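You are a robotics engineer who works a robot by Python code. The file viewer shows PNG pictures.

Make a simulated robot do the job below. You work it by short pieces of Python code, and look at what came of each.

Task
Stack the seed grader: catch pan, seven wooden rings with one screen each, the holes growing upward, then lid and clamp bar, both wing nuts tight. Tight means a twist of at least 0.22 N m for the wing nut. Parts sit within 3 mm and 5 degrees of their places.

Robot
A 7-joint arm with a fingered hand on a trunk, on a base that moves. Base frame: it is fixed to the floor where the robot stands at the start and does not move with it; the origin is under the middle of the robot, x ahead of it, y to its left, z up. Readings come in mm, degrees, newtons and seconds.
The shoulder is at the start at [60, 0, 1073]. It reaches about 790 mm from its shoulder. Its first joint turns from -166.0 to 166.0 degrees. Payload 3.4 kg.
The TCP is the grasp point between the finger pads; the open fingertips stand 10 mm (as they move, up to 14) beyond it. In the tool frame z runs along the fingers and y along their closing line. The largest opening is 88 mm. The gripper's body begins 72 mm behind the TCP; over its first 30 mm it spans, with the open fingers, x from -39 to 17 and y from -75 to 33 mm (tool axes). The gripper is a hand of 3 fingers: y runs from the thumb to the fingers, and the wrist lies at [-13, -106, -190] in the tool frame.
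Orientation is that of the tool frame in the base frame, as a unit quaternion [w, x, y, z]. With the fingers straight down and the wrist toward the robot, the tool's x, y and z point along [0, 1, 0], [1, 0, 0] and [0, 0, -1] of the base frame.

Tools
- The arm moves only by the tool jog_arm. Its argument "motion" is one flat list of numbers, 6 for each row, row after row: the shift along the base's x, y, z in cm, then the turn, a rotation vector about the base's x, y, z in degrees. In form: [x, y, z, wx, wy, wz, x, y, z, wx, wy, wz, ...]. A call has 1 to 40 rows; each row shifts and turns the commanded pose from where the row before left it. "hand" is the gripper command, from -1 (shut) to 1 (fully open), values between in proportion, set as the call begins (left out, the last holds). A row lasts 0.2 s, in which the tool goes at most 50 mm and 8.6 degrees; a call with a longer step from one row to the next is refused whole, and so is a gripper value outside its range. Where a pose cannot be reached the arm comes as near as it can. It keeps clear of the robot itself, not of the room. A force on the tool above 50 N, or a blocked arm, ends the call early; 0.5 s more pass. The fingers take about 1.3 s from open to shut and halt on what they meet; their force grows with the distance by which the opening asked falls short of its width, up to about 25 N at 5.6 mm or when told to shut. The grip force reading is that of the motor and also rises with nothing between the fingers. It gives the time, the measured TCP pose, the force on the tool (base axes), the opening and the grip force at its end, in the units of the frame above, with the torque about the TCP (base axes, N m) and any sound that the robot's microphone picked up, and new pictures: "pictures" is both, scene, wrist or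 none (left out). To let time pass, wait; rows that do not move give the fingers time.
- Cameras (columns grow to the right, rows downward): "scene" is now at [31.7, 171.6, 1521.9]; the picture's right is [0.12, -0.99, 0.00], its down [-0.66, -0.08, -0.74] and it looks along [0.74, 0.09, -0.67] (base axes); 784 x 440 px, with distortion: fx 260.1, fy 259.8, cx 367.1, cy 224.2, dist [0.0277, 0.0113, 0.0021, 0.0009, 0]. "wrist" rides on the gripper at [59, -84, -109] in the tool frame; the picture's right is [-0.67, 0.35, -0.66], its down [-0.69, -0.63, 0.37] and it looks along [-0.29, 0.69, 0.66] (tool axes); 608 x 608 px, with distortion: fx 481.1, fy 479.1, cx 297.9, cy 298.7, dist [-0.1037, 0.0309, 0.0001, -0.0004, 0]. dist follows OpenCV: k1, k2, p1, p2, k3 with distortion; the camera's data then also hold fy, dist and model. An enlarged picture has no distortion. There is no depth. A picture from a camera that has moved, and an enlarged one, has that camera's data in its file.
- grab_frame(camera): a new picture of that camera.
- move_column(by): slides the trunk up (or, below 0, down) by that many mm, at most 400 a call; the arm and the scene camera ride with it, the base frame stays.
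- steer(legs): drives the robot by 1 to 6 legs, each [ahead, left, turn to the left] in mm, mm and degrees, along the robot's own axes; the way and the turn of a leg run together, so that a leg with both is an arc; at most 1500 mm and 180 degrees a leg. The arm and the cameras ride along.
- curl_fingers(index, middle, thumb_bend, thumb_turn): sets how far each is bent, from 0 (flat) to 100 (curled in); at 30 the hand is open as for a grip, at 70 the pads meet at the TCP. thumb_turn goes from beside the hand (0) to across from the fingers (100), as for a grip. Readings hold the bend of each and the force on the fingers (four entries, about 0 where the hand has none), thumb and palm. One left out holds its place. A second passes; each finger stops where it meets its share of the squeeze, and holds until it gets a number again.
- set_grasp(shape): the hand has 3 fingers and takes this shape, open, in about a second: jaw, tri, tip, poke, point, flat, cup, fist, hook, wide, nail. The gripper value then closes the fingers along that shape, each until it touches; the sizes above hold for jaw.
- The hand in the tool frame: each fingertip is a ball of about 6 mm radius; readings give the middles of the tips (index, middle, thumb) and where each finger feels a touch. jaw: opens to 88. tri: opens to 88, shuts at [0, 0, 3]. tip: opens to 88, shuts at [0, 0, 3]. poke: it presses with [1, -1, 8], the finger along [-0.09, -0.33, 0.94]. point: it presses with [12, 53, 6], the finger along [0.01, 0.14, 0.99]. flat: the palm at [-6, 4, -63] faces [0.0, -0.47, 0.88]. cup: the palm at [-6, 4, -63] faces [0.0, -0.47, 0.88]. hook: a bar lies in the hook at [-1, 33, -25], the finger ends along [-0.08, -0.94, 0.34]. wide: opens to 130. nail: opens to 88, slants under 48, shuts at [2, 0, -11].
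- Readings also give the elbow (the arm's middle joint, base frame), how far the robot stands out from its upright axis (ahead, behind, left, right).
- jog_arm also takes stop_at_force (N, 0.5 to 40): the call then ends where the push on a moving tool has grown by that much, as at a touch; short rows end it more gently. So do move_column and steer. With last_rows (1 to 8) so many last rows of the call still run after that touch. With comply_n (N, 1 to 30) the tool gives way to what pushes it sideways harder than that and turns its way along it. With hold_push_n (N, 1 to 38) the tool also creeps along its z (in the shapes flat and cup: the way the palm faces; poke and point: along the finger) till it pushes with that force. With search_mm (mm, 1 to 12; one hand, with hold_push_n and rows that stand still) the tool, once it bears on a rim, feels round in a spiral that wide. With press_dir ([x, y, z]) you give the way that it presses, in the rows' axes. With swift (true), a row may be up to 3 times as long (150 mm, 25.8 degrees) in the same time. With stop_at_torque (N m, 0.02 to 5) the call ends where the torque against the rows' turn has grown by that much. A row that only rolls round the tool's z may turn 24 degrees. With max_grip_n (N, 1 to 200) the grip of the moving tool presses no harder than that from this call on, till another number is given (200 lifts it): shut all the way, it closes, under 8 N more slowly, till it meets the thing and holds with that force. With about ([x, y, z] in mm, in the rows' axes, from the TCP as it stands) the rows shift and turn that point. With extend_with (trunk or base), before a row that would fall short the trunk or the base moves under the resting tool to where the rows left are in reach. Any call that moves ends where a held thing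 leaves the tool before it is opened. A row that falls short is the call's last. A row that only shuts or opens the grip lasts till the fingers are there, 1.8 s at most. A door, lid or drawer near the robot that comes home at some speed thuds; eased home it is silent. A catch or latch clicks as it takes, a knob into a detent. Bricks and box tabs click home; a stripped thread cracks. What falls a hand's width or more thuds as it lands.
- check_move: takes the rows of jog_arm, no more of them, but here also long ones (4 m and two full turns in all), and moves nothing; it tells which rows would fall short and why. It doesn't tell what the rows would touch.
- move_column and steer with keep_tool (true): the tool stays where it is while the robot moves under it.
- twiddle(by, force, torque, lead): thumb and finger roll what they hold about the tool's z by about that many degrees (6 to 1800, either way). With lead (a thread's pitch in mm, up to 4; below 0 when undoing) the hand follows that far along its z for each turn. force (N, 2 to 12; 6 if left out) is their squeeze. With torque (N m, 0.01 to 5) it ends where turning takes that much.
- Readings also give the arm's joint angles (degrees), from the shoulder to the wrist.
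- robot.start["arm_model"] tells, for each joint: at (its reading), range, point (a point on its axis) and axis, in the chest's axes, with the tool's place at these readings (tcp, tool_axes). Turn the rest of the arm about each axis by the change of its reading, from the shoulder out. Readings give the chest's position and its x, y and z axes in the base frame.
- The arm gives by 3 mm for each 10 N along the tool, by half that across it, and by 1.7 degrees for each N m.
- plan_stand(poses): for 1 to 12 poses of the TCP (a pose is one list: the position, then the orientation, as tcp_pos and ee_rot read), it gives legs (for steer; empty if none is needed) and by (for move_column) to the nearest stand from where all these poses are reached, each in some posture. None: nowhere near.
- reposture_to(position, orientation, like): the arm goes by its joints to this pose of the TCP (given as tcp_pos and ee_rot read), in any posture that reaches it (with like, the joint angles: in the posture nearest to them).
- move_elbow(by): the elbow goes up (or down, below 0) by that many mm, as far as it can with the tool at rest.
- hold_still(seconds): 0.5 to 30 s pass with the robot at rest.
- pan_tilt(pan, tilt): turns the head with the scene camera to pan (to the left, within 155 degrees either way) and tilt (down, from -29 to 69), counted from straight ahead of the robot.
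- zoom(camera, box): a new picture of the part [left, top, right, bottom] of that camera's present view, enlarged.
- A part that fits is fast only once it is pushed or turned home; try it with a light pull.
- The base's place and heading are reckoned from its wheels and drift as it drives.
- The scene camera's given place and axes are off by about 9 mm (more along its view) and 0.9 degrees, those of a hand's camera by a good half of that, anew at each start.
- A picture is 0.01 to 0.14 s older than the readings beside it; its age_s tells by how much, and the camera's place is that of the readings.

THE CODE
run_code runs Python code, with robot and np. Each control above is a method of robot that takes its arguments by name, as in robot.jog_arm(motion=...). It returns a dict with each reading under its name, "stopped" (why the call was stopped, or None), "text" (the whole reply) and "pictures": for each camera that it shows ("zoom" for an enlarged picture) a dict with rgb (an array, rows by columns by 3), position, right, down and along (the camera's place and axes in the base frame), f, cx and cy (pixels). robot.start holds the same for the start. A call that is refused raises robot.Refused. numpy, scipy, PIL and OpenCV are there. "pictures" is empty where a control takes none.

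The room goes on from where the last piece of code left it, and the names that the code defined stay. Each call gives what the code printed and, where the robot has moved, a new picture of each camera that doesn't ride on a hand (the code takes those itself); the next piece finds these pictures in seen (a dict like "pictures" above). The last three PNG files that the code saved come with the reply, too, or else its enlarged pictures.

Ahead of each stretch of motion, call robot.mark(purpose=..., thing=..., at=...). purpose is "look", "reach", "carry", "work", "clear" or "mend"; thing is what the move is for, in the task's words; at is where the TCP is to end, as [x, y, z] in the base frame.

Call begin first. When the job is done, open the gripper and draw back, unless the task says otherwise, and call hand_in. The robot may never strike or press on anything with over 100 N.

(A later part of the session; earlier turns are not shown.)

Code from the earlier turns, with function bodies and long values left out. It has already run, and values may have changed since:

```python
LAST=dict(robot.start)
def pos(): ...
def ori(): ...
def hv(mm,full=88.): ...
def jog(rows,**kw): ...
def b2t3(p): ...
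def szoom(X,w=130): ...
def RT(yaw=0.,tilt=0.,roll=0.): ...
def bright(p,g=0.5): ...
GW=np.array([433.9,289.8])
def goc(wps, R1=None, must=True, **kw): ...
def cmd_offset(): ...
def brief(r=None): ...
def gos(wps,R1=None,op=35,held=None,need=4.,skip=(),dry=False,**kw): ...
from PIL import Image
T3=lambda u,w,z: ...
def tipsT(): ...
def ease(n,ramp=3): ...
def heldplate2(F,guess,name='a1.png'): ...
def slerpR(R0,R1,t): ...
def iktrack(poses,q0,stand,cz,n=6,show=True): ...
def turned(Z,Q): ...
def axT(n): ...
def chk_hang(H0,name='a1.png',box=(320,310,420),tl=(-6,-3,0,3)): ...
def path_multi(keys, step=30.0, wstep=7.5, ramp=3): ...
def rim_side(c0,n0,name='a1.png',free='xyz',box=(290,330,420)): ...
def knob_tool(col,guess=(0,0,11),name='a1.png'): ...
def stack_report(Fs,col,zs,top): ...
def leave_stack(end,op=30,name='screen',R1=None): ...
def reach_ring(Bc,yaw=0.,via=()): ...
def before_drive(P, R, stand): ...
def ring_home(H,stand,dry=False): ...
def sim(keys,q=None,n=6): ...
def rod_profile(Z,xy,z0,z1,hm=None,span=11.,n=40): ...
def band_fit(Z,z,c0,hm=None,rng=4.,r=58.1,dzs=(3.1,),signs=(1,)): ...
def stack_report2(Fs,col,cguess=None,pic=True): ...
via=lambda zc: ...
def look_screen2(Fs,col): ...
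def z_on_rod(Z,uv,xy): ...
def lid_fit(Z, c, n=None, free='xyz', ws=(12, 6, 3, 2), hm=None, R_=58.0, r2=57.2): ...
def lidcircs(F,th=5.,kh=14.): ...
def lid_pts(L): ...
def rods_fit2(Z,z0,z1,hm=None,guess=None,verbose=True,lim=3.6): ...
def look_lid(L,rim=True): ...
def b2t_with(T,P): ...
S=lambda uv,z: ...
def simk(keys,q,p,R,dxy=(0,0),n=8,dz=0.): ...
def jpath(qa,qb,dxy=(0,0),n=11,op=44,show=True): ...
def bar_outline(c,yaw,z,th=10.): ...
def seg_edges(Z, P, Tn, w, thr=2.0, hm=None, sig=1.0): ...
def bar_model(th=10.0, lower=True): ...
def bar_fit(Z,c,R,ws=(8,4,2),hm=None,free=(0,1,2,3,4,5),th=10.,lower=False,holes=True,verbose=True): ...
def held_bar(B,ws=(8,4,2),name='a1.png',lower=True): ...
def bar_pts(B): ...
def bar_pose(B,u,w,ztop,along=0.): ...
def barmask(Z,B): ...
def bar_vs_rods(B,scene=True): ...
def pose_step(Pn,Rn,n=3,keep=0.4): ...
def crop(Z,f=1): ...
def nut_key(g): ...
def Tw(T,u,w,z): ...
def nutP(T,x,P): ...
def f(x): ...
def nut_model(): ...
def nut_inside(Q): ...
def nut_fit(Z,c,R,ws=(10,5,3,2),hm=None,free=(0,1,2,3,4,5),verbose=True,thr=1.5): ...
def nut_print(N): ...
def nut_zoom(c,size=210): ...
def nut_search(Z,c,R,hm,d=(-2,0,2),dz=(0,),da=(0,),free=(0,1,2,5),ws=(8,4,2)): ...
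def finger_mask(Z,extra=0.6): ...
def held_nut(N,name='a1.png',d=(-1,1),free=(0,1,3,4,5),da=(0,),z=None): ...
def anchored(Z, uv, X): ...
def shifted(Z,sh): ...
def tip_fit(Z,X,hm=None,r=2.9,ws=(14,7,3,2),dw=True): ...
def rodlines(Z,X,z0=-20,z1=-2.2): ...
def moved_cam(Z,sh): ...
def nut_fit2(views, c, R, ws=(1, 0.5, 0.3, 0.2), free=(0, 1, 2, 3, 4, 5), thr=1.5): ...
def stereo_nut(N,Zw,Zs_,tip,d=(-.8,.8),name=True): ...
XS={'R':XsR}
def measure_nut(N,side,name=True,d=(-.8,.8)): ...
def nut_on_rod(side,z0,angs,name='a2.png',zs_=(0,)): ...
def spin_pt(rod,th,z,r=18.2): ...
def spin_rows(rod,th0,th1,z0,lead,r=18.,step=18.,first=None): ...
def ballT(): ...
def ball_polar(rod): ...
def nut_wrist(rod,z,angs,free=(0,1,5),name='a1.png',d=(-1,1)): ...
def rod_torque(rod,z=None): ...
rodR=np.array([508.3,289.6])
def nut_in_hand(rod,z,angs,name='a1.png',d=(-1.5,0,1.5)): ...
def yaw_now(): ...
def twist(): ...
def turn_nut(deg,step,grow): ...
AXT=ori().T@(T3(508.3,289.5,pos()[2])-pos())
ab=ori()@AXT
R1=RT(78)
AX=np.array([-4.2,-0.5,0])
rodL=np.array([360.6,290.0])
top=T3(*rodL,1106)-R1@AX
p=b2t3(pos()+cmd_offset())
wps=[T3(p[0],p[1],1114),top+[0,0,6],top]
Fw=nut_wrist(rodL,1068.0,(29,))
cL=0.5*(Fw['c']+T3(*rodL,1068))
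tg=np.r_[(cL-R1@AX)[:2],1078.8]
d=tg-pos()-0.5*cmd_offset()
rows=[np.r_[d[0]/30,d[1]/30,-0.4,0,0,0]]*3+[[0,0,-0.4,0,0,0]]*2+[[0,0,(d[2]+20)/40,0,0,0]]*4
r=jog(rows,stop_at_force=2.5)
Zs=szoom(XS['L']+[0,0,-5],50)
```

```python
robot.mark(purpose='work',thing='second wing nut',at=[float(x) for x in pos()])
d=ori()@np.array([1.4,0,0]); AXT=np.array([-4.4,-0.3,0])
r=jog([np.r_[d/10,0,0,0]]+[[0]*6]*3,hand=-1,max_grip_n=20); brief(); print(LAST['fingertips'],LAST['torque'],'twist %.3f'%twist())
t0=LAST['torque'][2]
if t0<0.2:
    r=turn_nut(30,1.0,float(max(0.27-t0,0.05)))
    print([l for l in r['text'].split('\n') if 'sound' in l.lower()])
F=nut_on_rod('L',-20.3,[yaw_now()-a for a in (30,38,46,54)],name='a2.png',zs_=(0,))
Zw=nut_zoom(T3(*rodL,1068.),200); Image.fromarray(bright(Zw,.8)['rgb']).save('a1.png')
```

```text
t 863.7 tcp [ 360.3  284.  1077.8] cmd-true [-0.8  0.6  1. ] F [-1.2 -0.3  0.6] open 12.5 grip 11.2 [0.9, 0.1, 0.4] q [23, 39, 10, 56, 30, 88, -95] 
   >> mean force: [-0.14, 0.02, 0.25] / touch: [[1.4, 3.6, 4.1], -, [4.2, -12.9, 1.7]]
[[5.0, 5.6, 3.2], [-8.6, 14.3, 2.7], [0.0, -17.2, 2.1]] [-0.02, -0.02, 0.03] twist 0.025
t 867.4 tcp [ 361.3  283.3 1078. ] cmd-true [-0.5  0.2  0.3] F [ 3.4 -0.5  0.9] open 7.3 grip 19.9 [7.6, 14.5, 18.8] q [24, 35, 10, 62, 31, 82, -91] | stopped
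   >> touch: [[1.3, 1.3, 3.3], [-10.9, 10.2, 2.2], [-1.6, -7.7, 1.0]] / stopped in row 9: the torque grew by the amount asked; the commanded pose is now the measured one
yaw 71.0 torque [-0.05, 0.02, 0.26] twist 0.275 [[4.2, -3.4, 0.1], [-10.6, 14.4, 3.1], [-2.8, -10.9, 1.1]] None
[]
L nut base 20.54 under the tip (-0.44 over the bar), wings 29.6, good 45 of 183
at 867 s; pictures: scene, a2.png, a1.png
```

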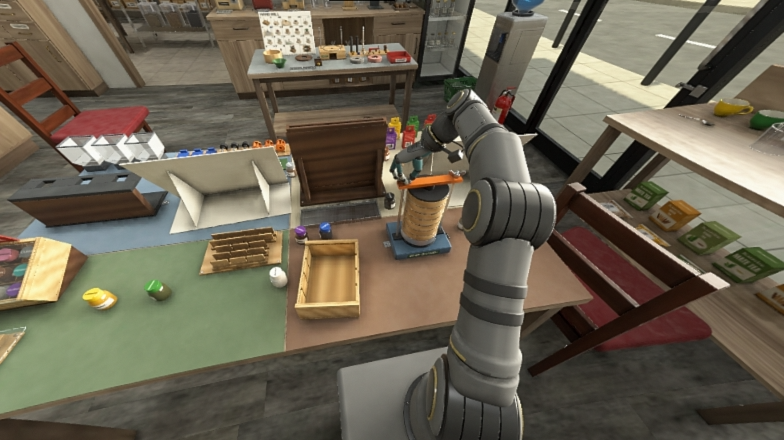

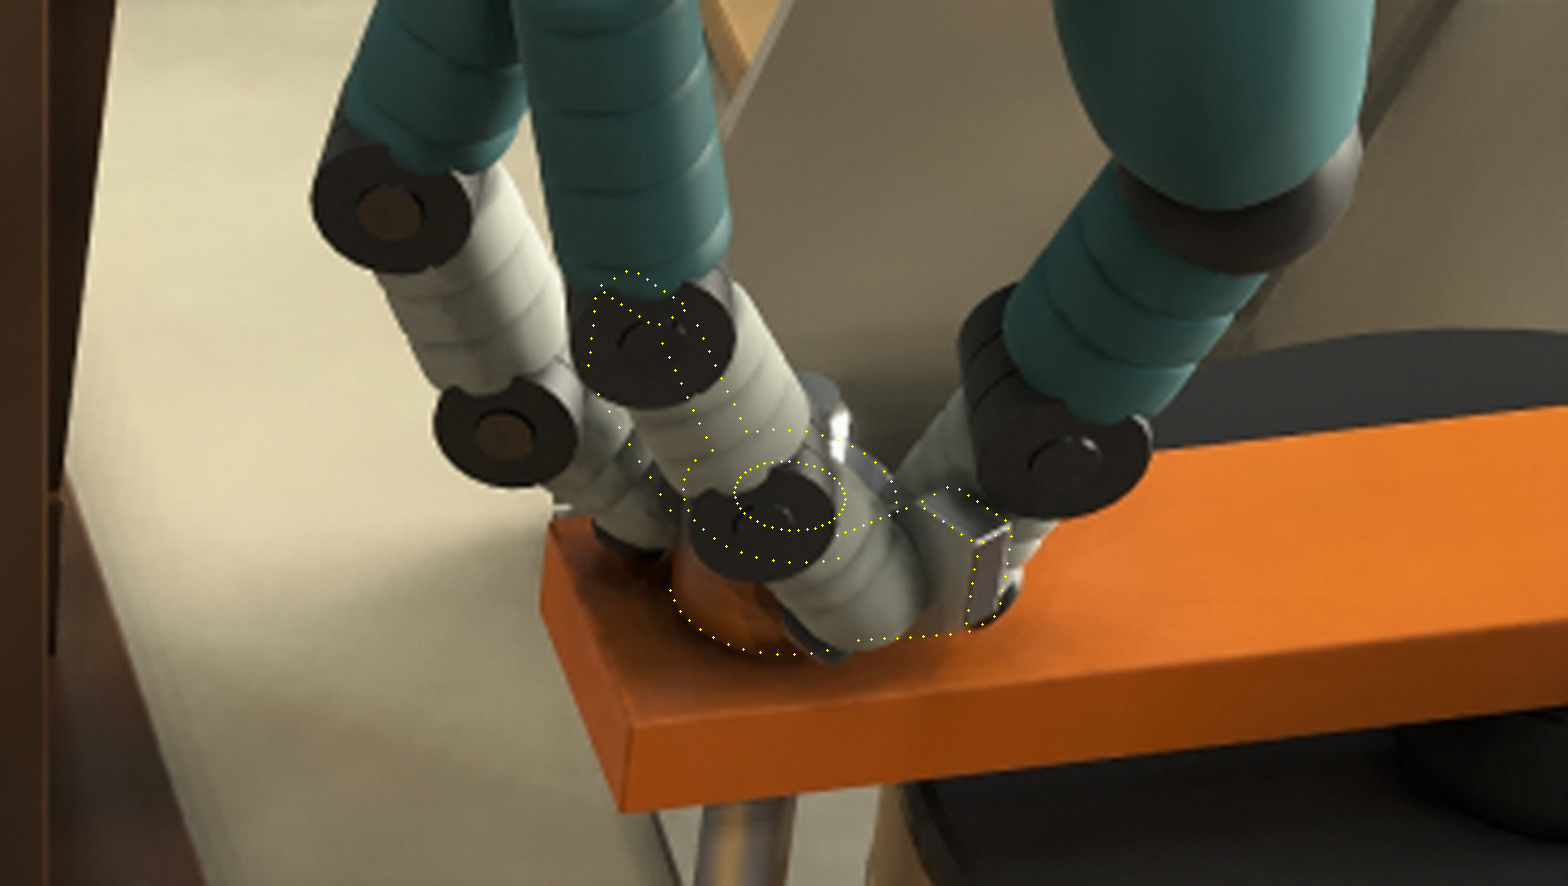

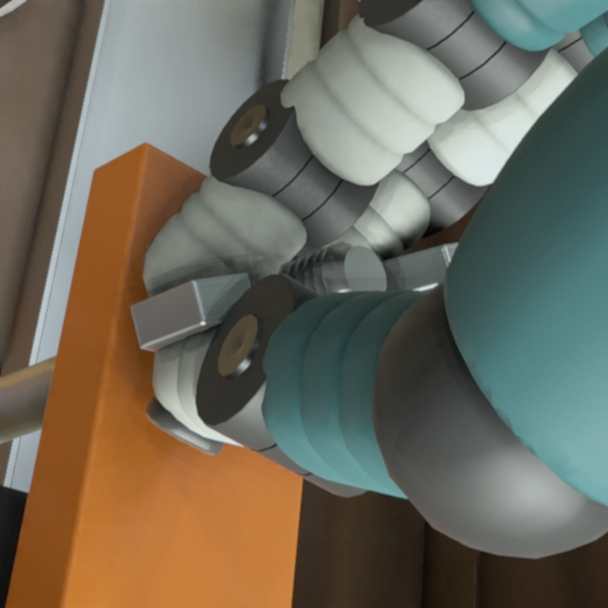

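```python
r=turn_nut(8,0.5,0.10)
print([l for l in r['text'].split('\n') if 'sound' in l.lower()])
F=nut_on_rod('L',-20.3,(29,24),name='a2.png',zs_=(0,))
Zw=nut_zoom(T3(*rodL,1068.),200); Image.fromarray(bright(Zw,.8)['rgb']).save('a1.png')
```

```text
t 873.5 tcp [ 359.6  282.8 1077.6] cmd-true [0.7 1.  0.8] F [ 2.9 -3.1 -0.1] open 7.0 grip 19.8 [8.9, 18.9, 20.2] q [24, 31, 9, 69, 33, 76, -86] 
   >> touch: [[0.7, 1.7, 3.5], [-14.1, 11.1, 2.6], [-1.0, -6.5, 1.3]]
yaw 63.1 torque [-0.08, 0.02, 0.35] twist 0.368 [[4.3, -3.0, 0.8], [-12.6, 13.2, 1.0], [-3.1, -9.1, 1.3]] None
[]
L nut base 20.43 under the tip (-0.33 over the bar), wings 23.3, good 43 of 184
at 873 s; pictures: scene, a2.png, a1.png
```

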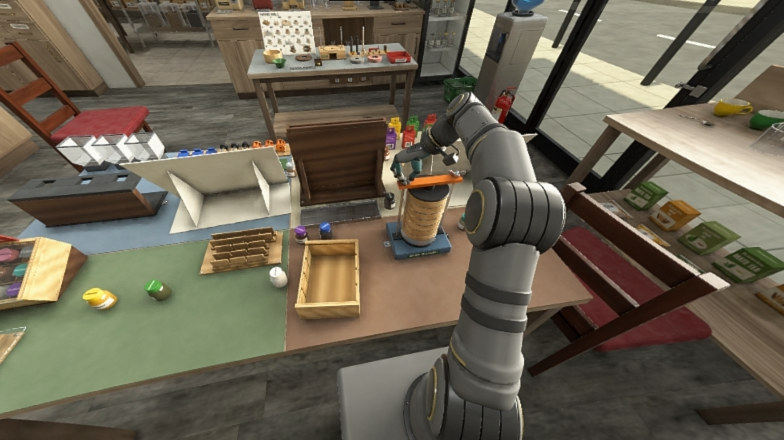

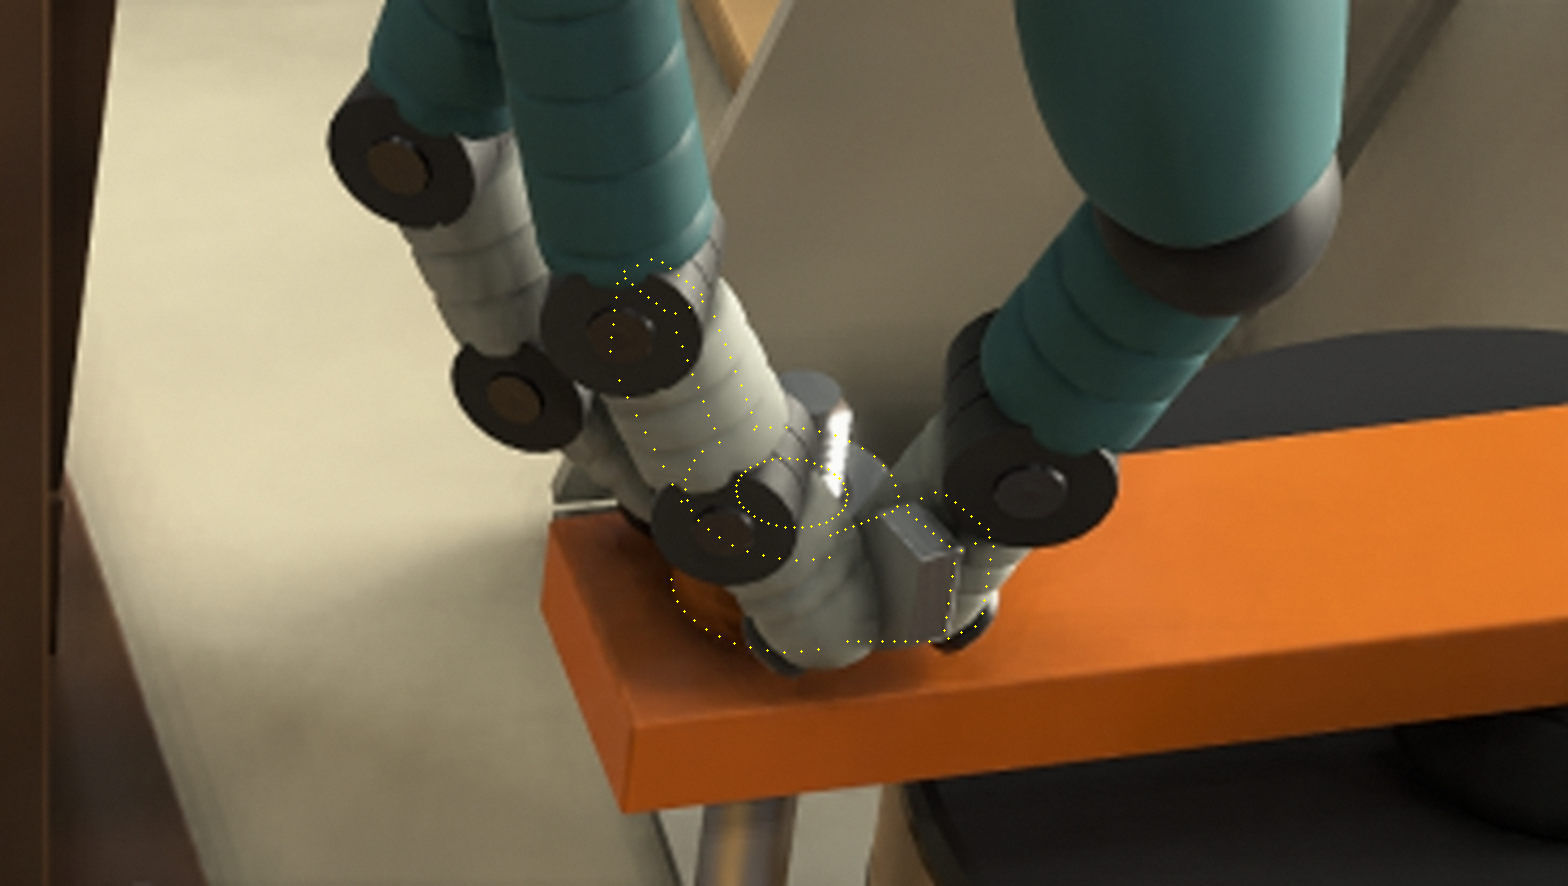

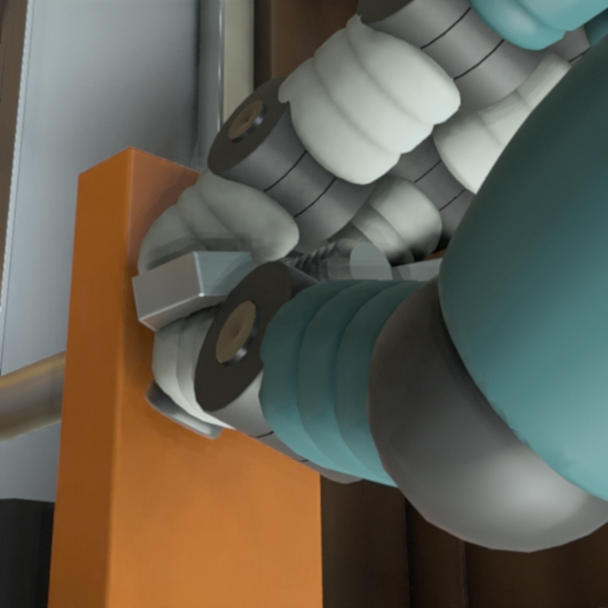

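```python
Zprev=Zw
r=turn_nut(5,0.5,0.09)
print([l for l in r['text'].split('\n') if 'sound' in l.lower()])
Zs=szoom(XS['L']+[0,0,-5],40); Image.fromarray(Zs['rgb']).resize((1568,886)).save('a2.png')
Zw=nut_zoom(T3(*rodL,1068.),200); Image.fromarray(bright(Zw,.8)['rgb']).save('a1.png')
```

```text
t 875.8 tcp [ 359.2  282.1 1077.3] cmd-true [0.6 1.9 1. ] F [ 1.  -5.8 -0.2] open 7.1 grip 20.2 [9.5, 17.2, 20.6] q [24, 29, 8, 72, 33, 72, -83] 
   >> touch: [[0.7, 1.0, 3.1], [-12.6, 11.1, 2.9], [-1.2, -7.1, 0.8]]
yaw 58.3 torque [-0.02, -0.01, 0.34] twist 0.359 [[4.3, -3.0, 0.8], [-12.9, 13.8, 2.9], [-3.1, -9.1, 1.3]] None
[]
at 876 s; pictures: scene, a2.png, a1.png
```

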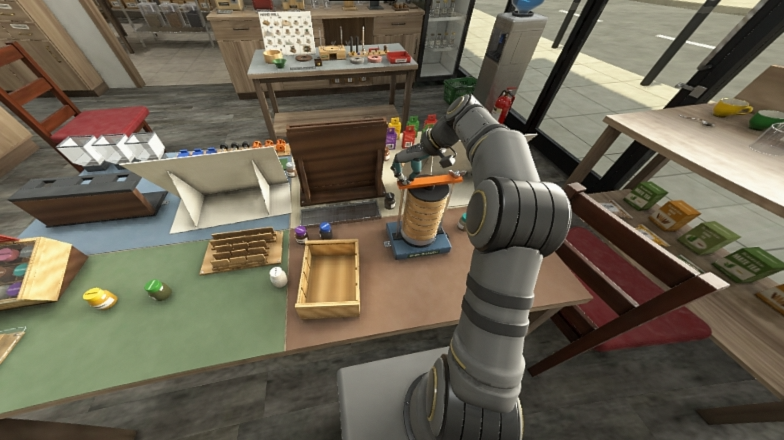

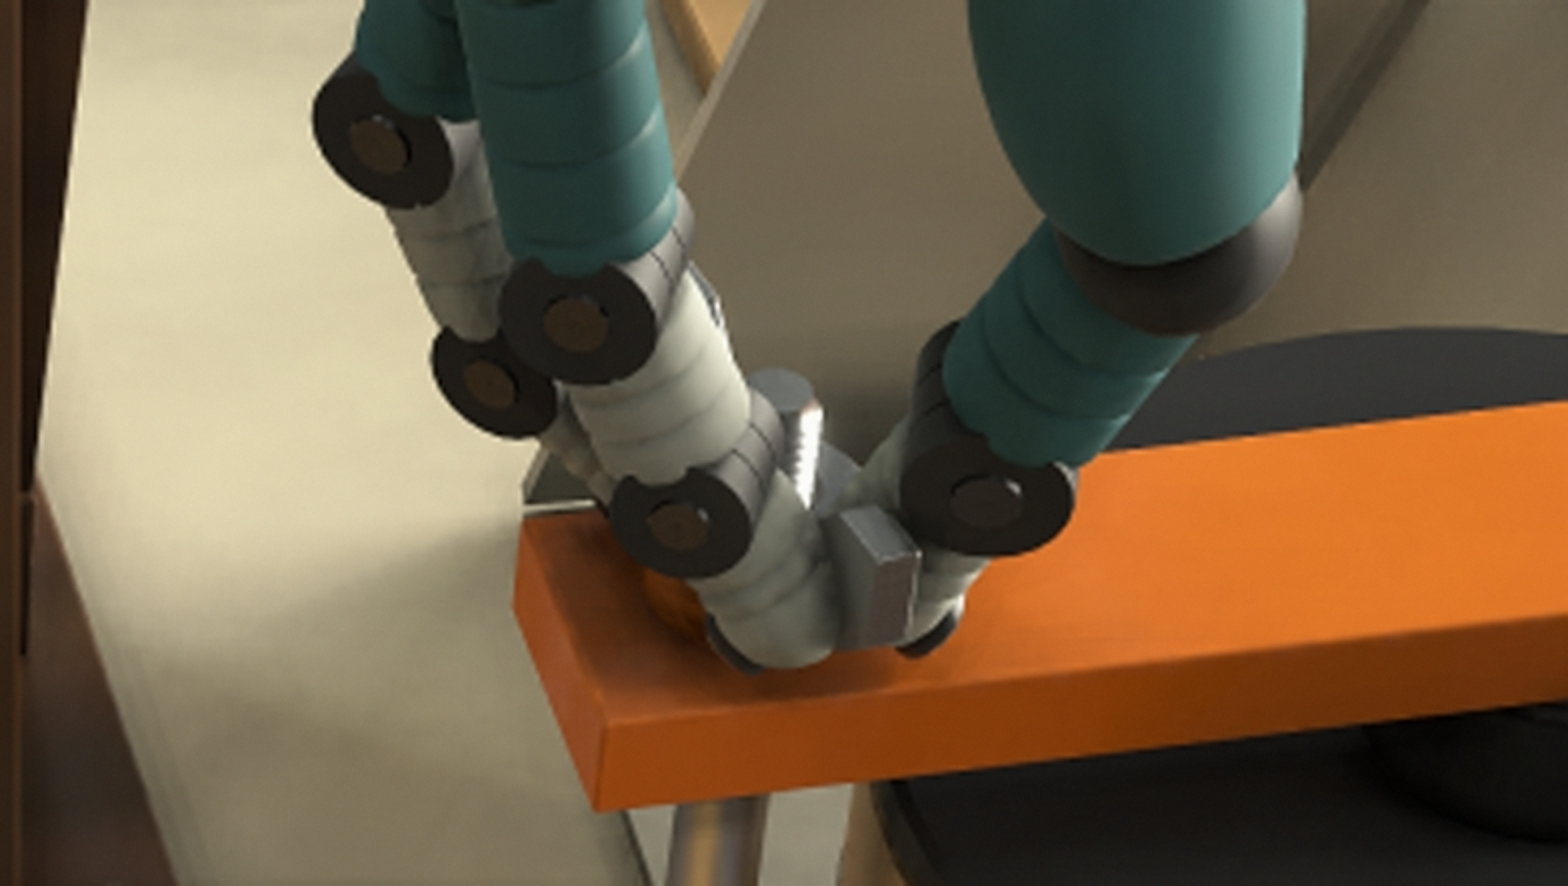

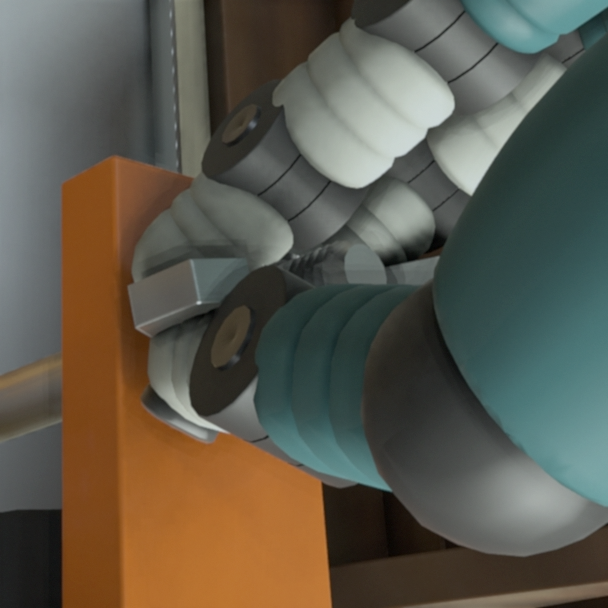

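```python
AXT=np.array([-6.5,1.5,0]); ab=ori()@AXT; sh=-0.8*cmd_offset()*[1,1,0]
rows=np.array([np.r_[sh/50,0,0,-1]]*5+[[0,0,0,0,0,-1]]*25)
r=jog(rows,about=[float(x) for x in ab],stop_at_torque=0.10); brief(); print('yaw %.1f'%yaw_now(),'torque',LAST['torque'],'twist %.3f'%twist(),LAST['fingertips'])
Zs=szoom(XS['L']+[0,0,-5],40); Image.fromarray(Zs['rgb']).resize((1568,886)).save('a2.png')
Zw=nut_zoom(T3(*rodL,1068.),200); Image.fromarray(bright(Zw,.8)['rgb']).save('a1.png')
Zs=szoom(T3(*GW,960),200); Image.fromarray(Zs['rgb']).resize((1568,886)).save('a3.png')
```

```text
t 880.9 tcp [ 357.6  283.  1078.2] cmd-true [-0.8  0.4 -0.4] F [ 1.1 -2.3 -0.4] open 7.0 grip 20.1 [25.1, 10.0, 28.0] q [20, 20, 5, 85, 33, 57, -68] | stopped
   >> touch: [[-0.3, 1.9, 2.1], [-11.3, 12.1, 3.0], [-3.0, -8.3, 1.0]] / stopped in row 22: the torque grew by the amount asked; the commanded pose is now the measured one
yaw 38.4 torque [-0.02, 0.01, 0.26] twist 0.275 [[2.4, -3.9, -0.2], [-11.0, 14.4, 2.1], [-6.6, -10.3, 1.2]]
at 881 s; pictures: scene, a2.png, a1.png, a3.png
```

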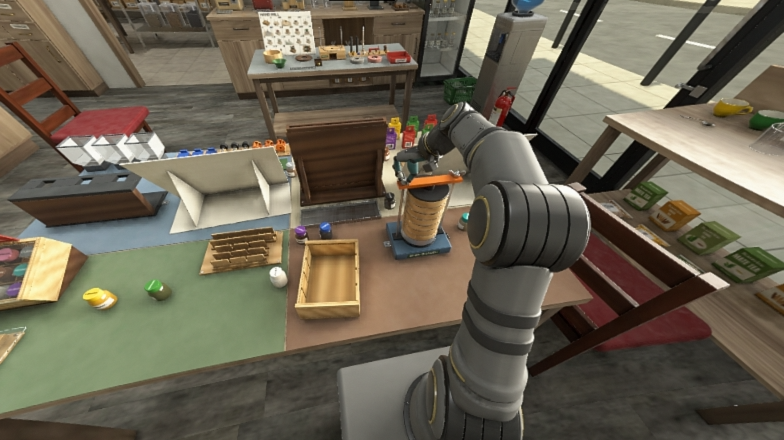

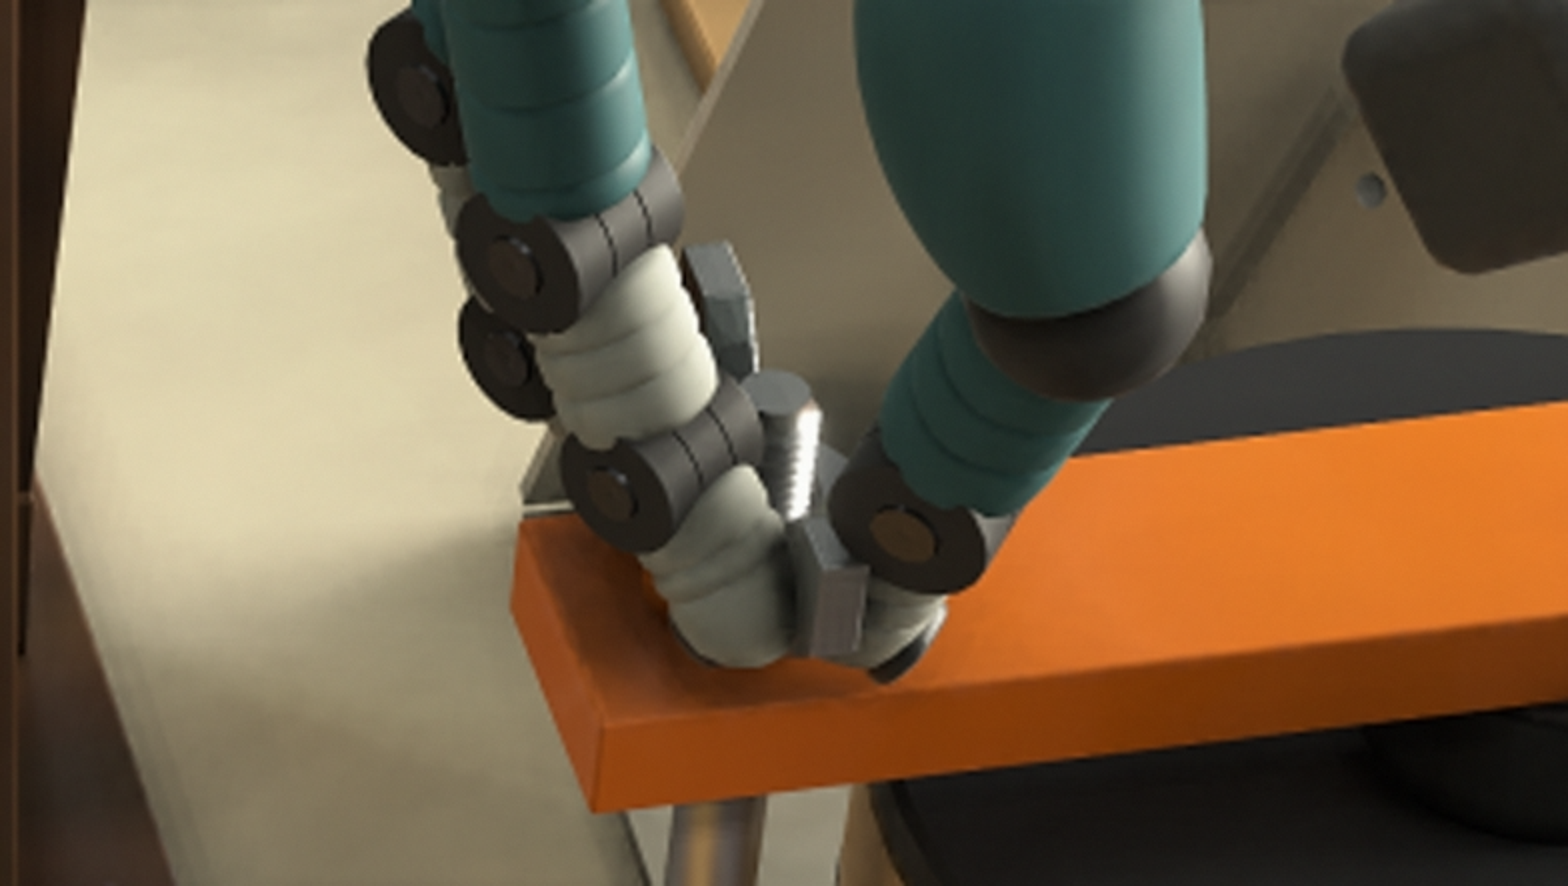

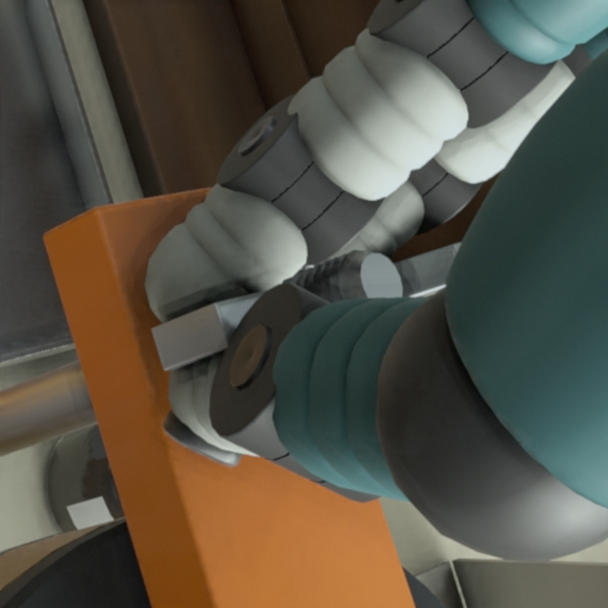

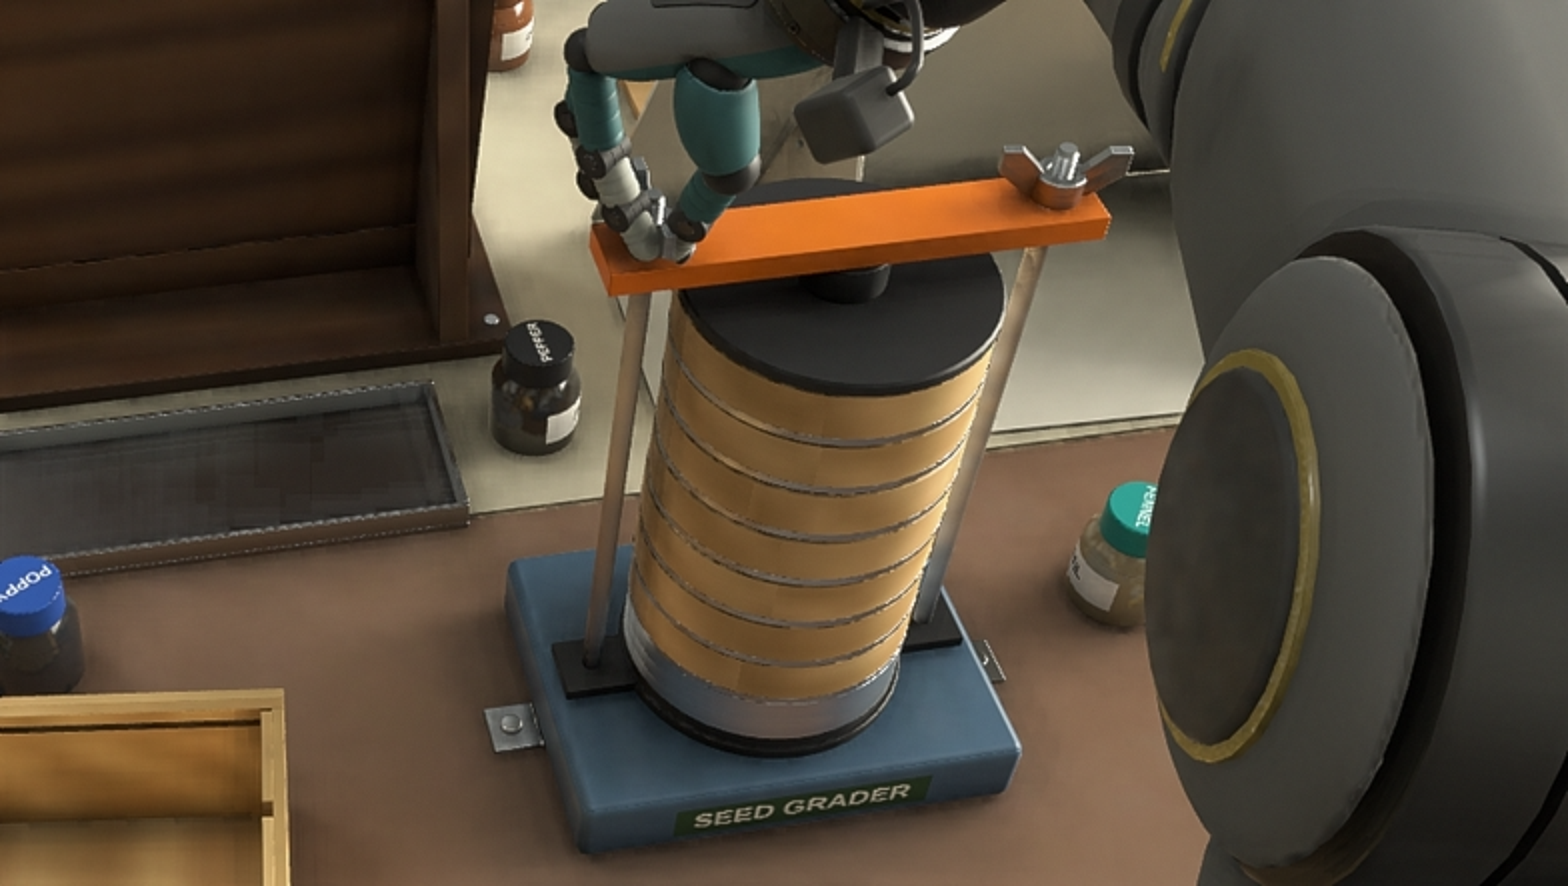

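```python
Za=szoom(XS['L']+[0,0,-5],40)
Fa=nut_on_rod('L',-20.5,(3,-2,-7),name=None,zs_=(0,))
ab=ori()@AXT
r=jog([[0,0,0,0,0,-0.5]]*16,about=[float(x) for x in ab],stop_at_torque=0.24); brief(); print('yaw %.1f'%yaw_now(),'torque',LAST['torque'],'twist %.3f'%twist(),LAST['fingertips'])
Zb=szoom(XS['L']+[0,0,-5],40)
Fb=nut_on_rod('L',-20.5,(3,-2,-7,-12),name='a2.png',zs_=(0,))
W_=Image.new('RGB',(1400,886)); W_.paste(Image.fromarray(Za['rgb']).resize((1568,886)).crop((450,0,1150,886)),(0,0)); W_.paste(Image.fromarray(Zb['rgb']).resize((1568,886)).crop((450,0,1150,886)),(700,0)); W_.save('a1.png')
```

```text
L nut base 20.76 under the tip (-0.66 over the bar), wings -0.5, good 62 of 178
t 884.8 tcp [ 355.9  285.6 1078.2] cmd-true [ 0.3 -1.5 -0.4] F [ 1.2 -1.5  1.1] open 3.3 grip 20.2 [11.0, 19.5, 18.4] q [18, 17, 4, 88, 32, 51, -60] 
   >> touch: [[0.1, -7.0, 4.1], [-8.4, 11.5, 9.1], [-5.4, -6.5, 0.2]]
yaw 30.1 torque [0.11, 0.17, -0.09] twist -0.077 [[4.1, -7.4, -0.9], [-10.0, 11.8, 4.2], [-4.8, -7.5, 0.5]]
L nut base 20.53 under the tip (-0.43 over the bar), wings -0.4, good 44 of 178
at 885 s; pictures: scene, a2.png, a1.png
```

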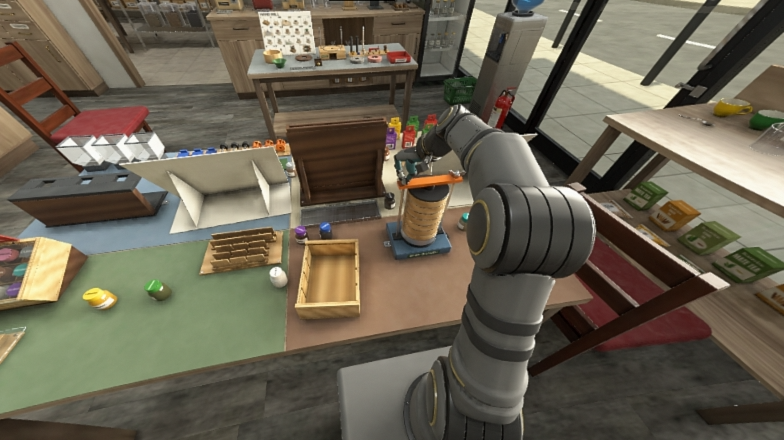

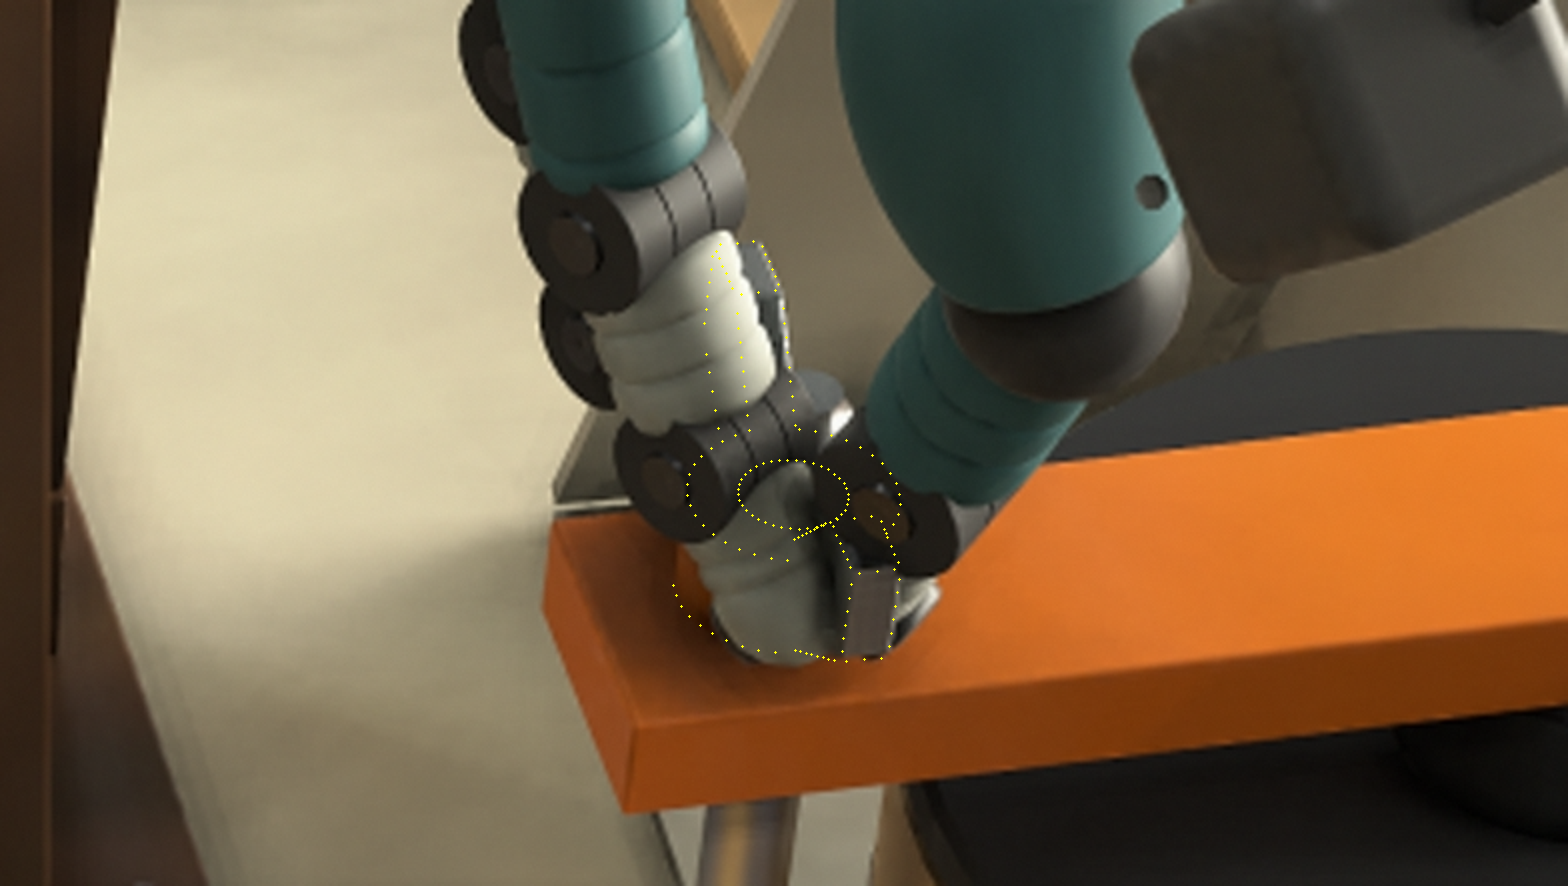

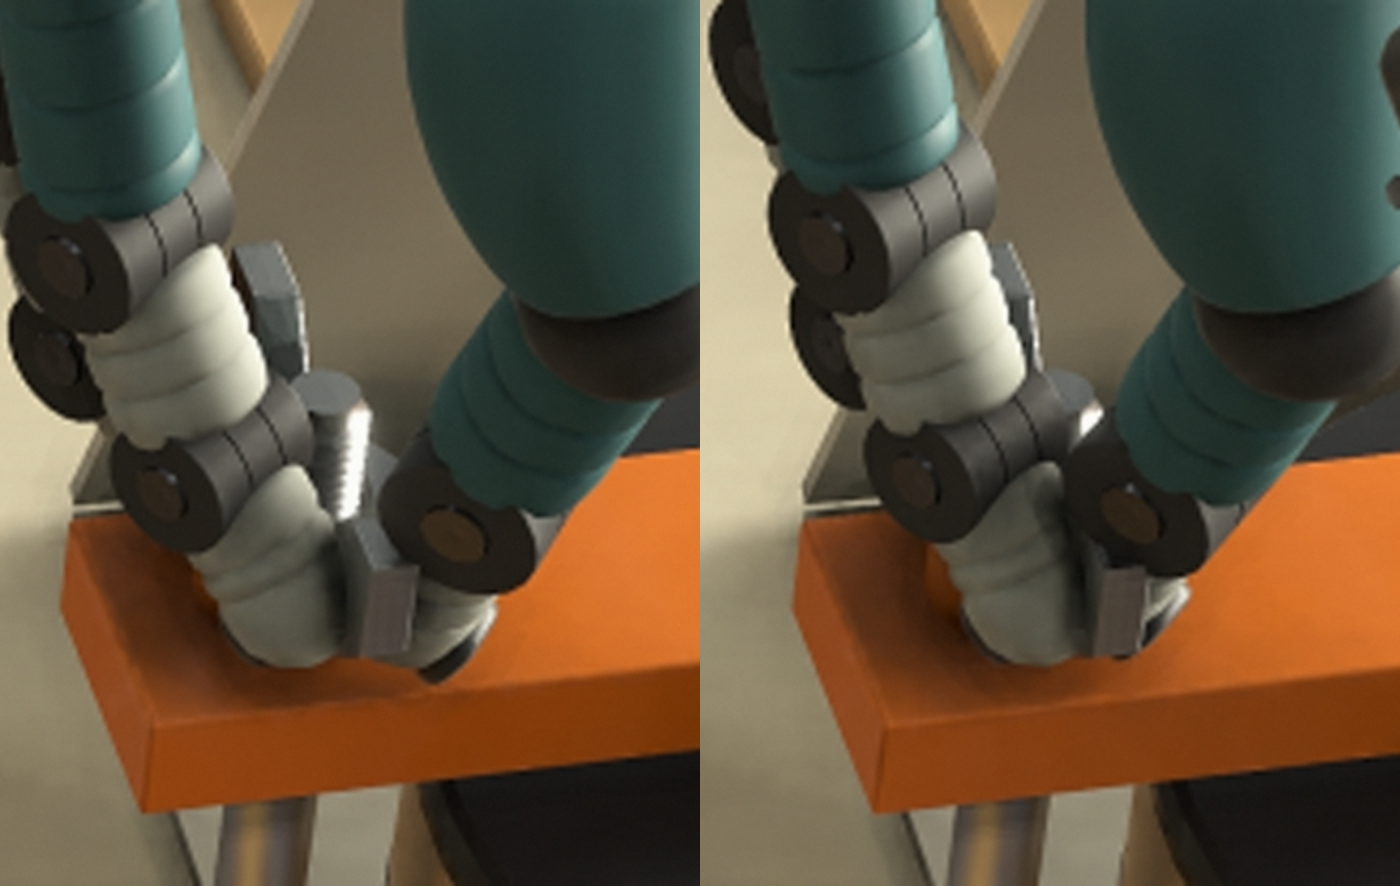

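```python
robot.mark(purpose='clear',thing='second wing nut',at=[float(x) for x in pos()+[0,0,33]])
d=ori()@np.array([1.5,0,0])
r=jog([[0]*6,np.r_[d/10,0,0,0],[0]*6,[0]*6,[0]*6],hand=hv(48,130)); brief(); print('torque',LAST['torque'],LAST['fingertips'],LAST['finger forces'])
Fb=nut_on_rod('L',-20.5,(3,-2,-7),name='a2.png',zs_=(0,))
Fh=nut_in_hand(rodL,1067.8,(0,),name='a1.png')
```

```text
t 887.3 tcp [ 353.8  285.8 1079.8] cmd-true [ 1.  -2.6 -2.1] F [-0.   0.4  0.1] open 48.8 grip 0.1 [0.1, 0.1, 0.0] q [18, 17, 4, 88, 31, 51, -59] 
   >> mean force: [0.0, 0.03, -0.1]
torque [-0.02, -0.04, 0.0] [[5.3, 29.9, 2.9], [-8.7, 30.5, 3.3], [0.2, -31.0, 3.5]] [0.1, 0.1, 0.0, 0.0, 0.0, 0.0]
L nut base 20.38 under the tip (-0.28 over the bar), wings -0.1, good 93 of 178
nut [ 360.   292.2 1067.8] tool [-8.6  2.4 11.9] wings 0.0 good 72
at 887 s; pictures: scene, a2.png, a1.png
```

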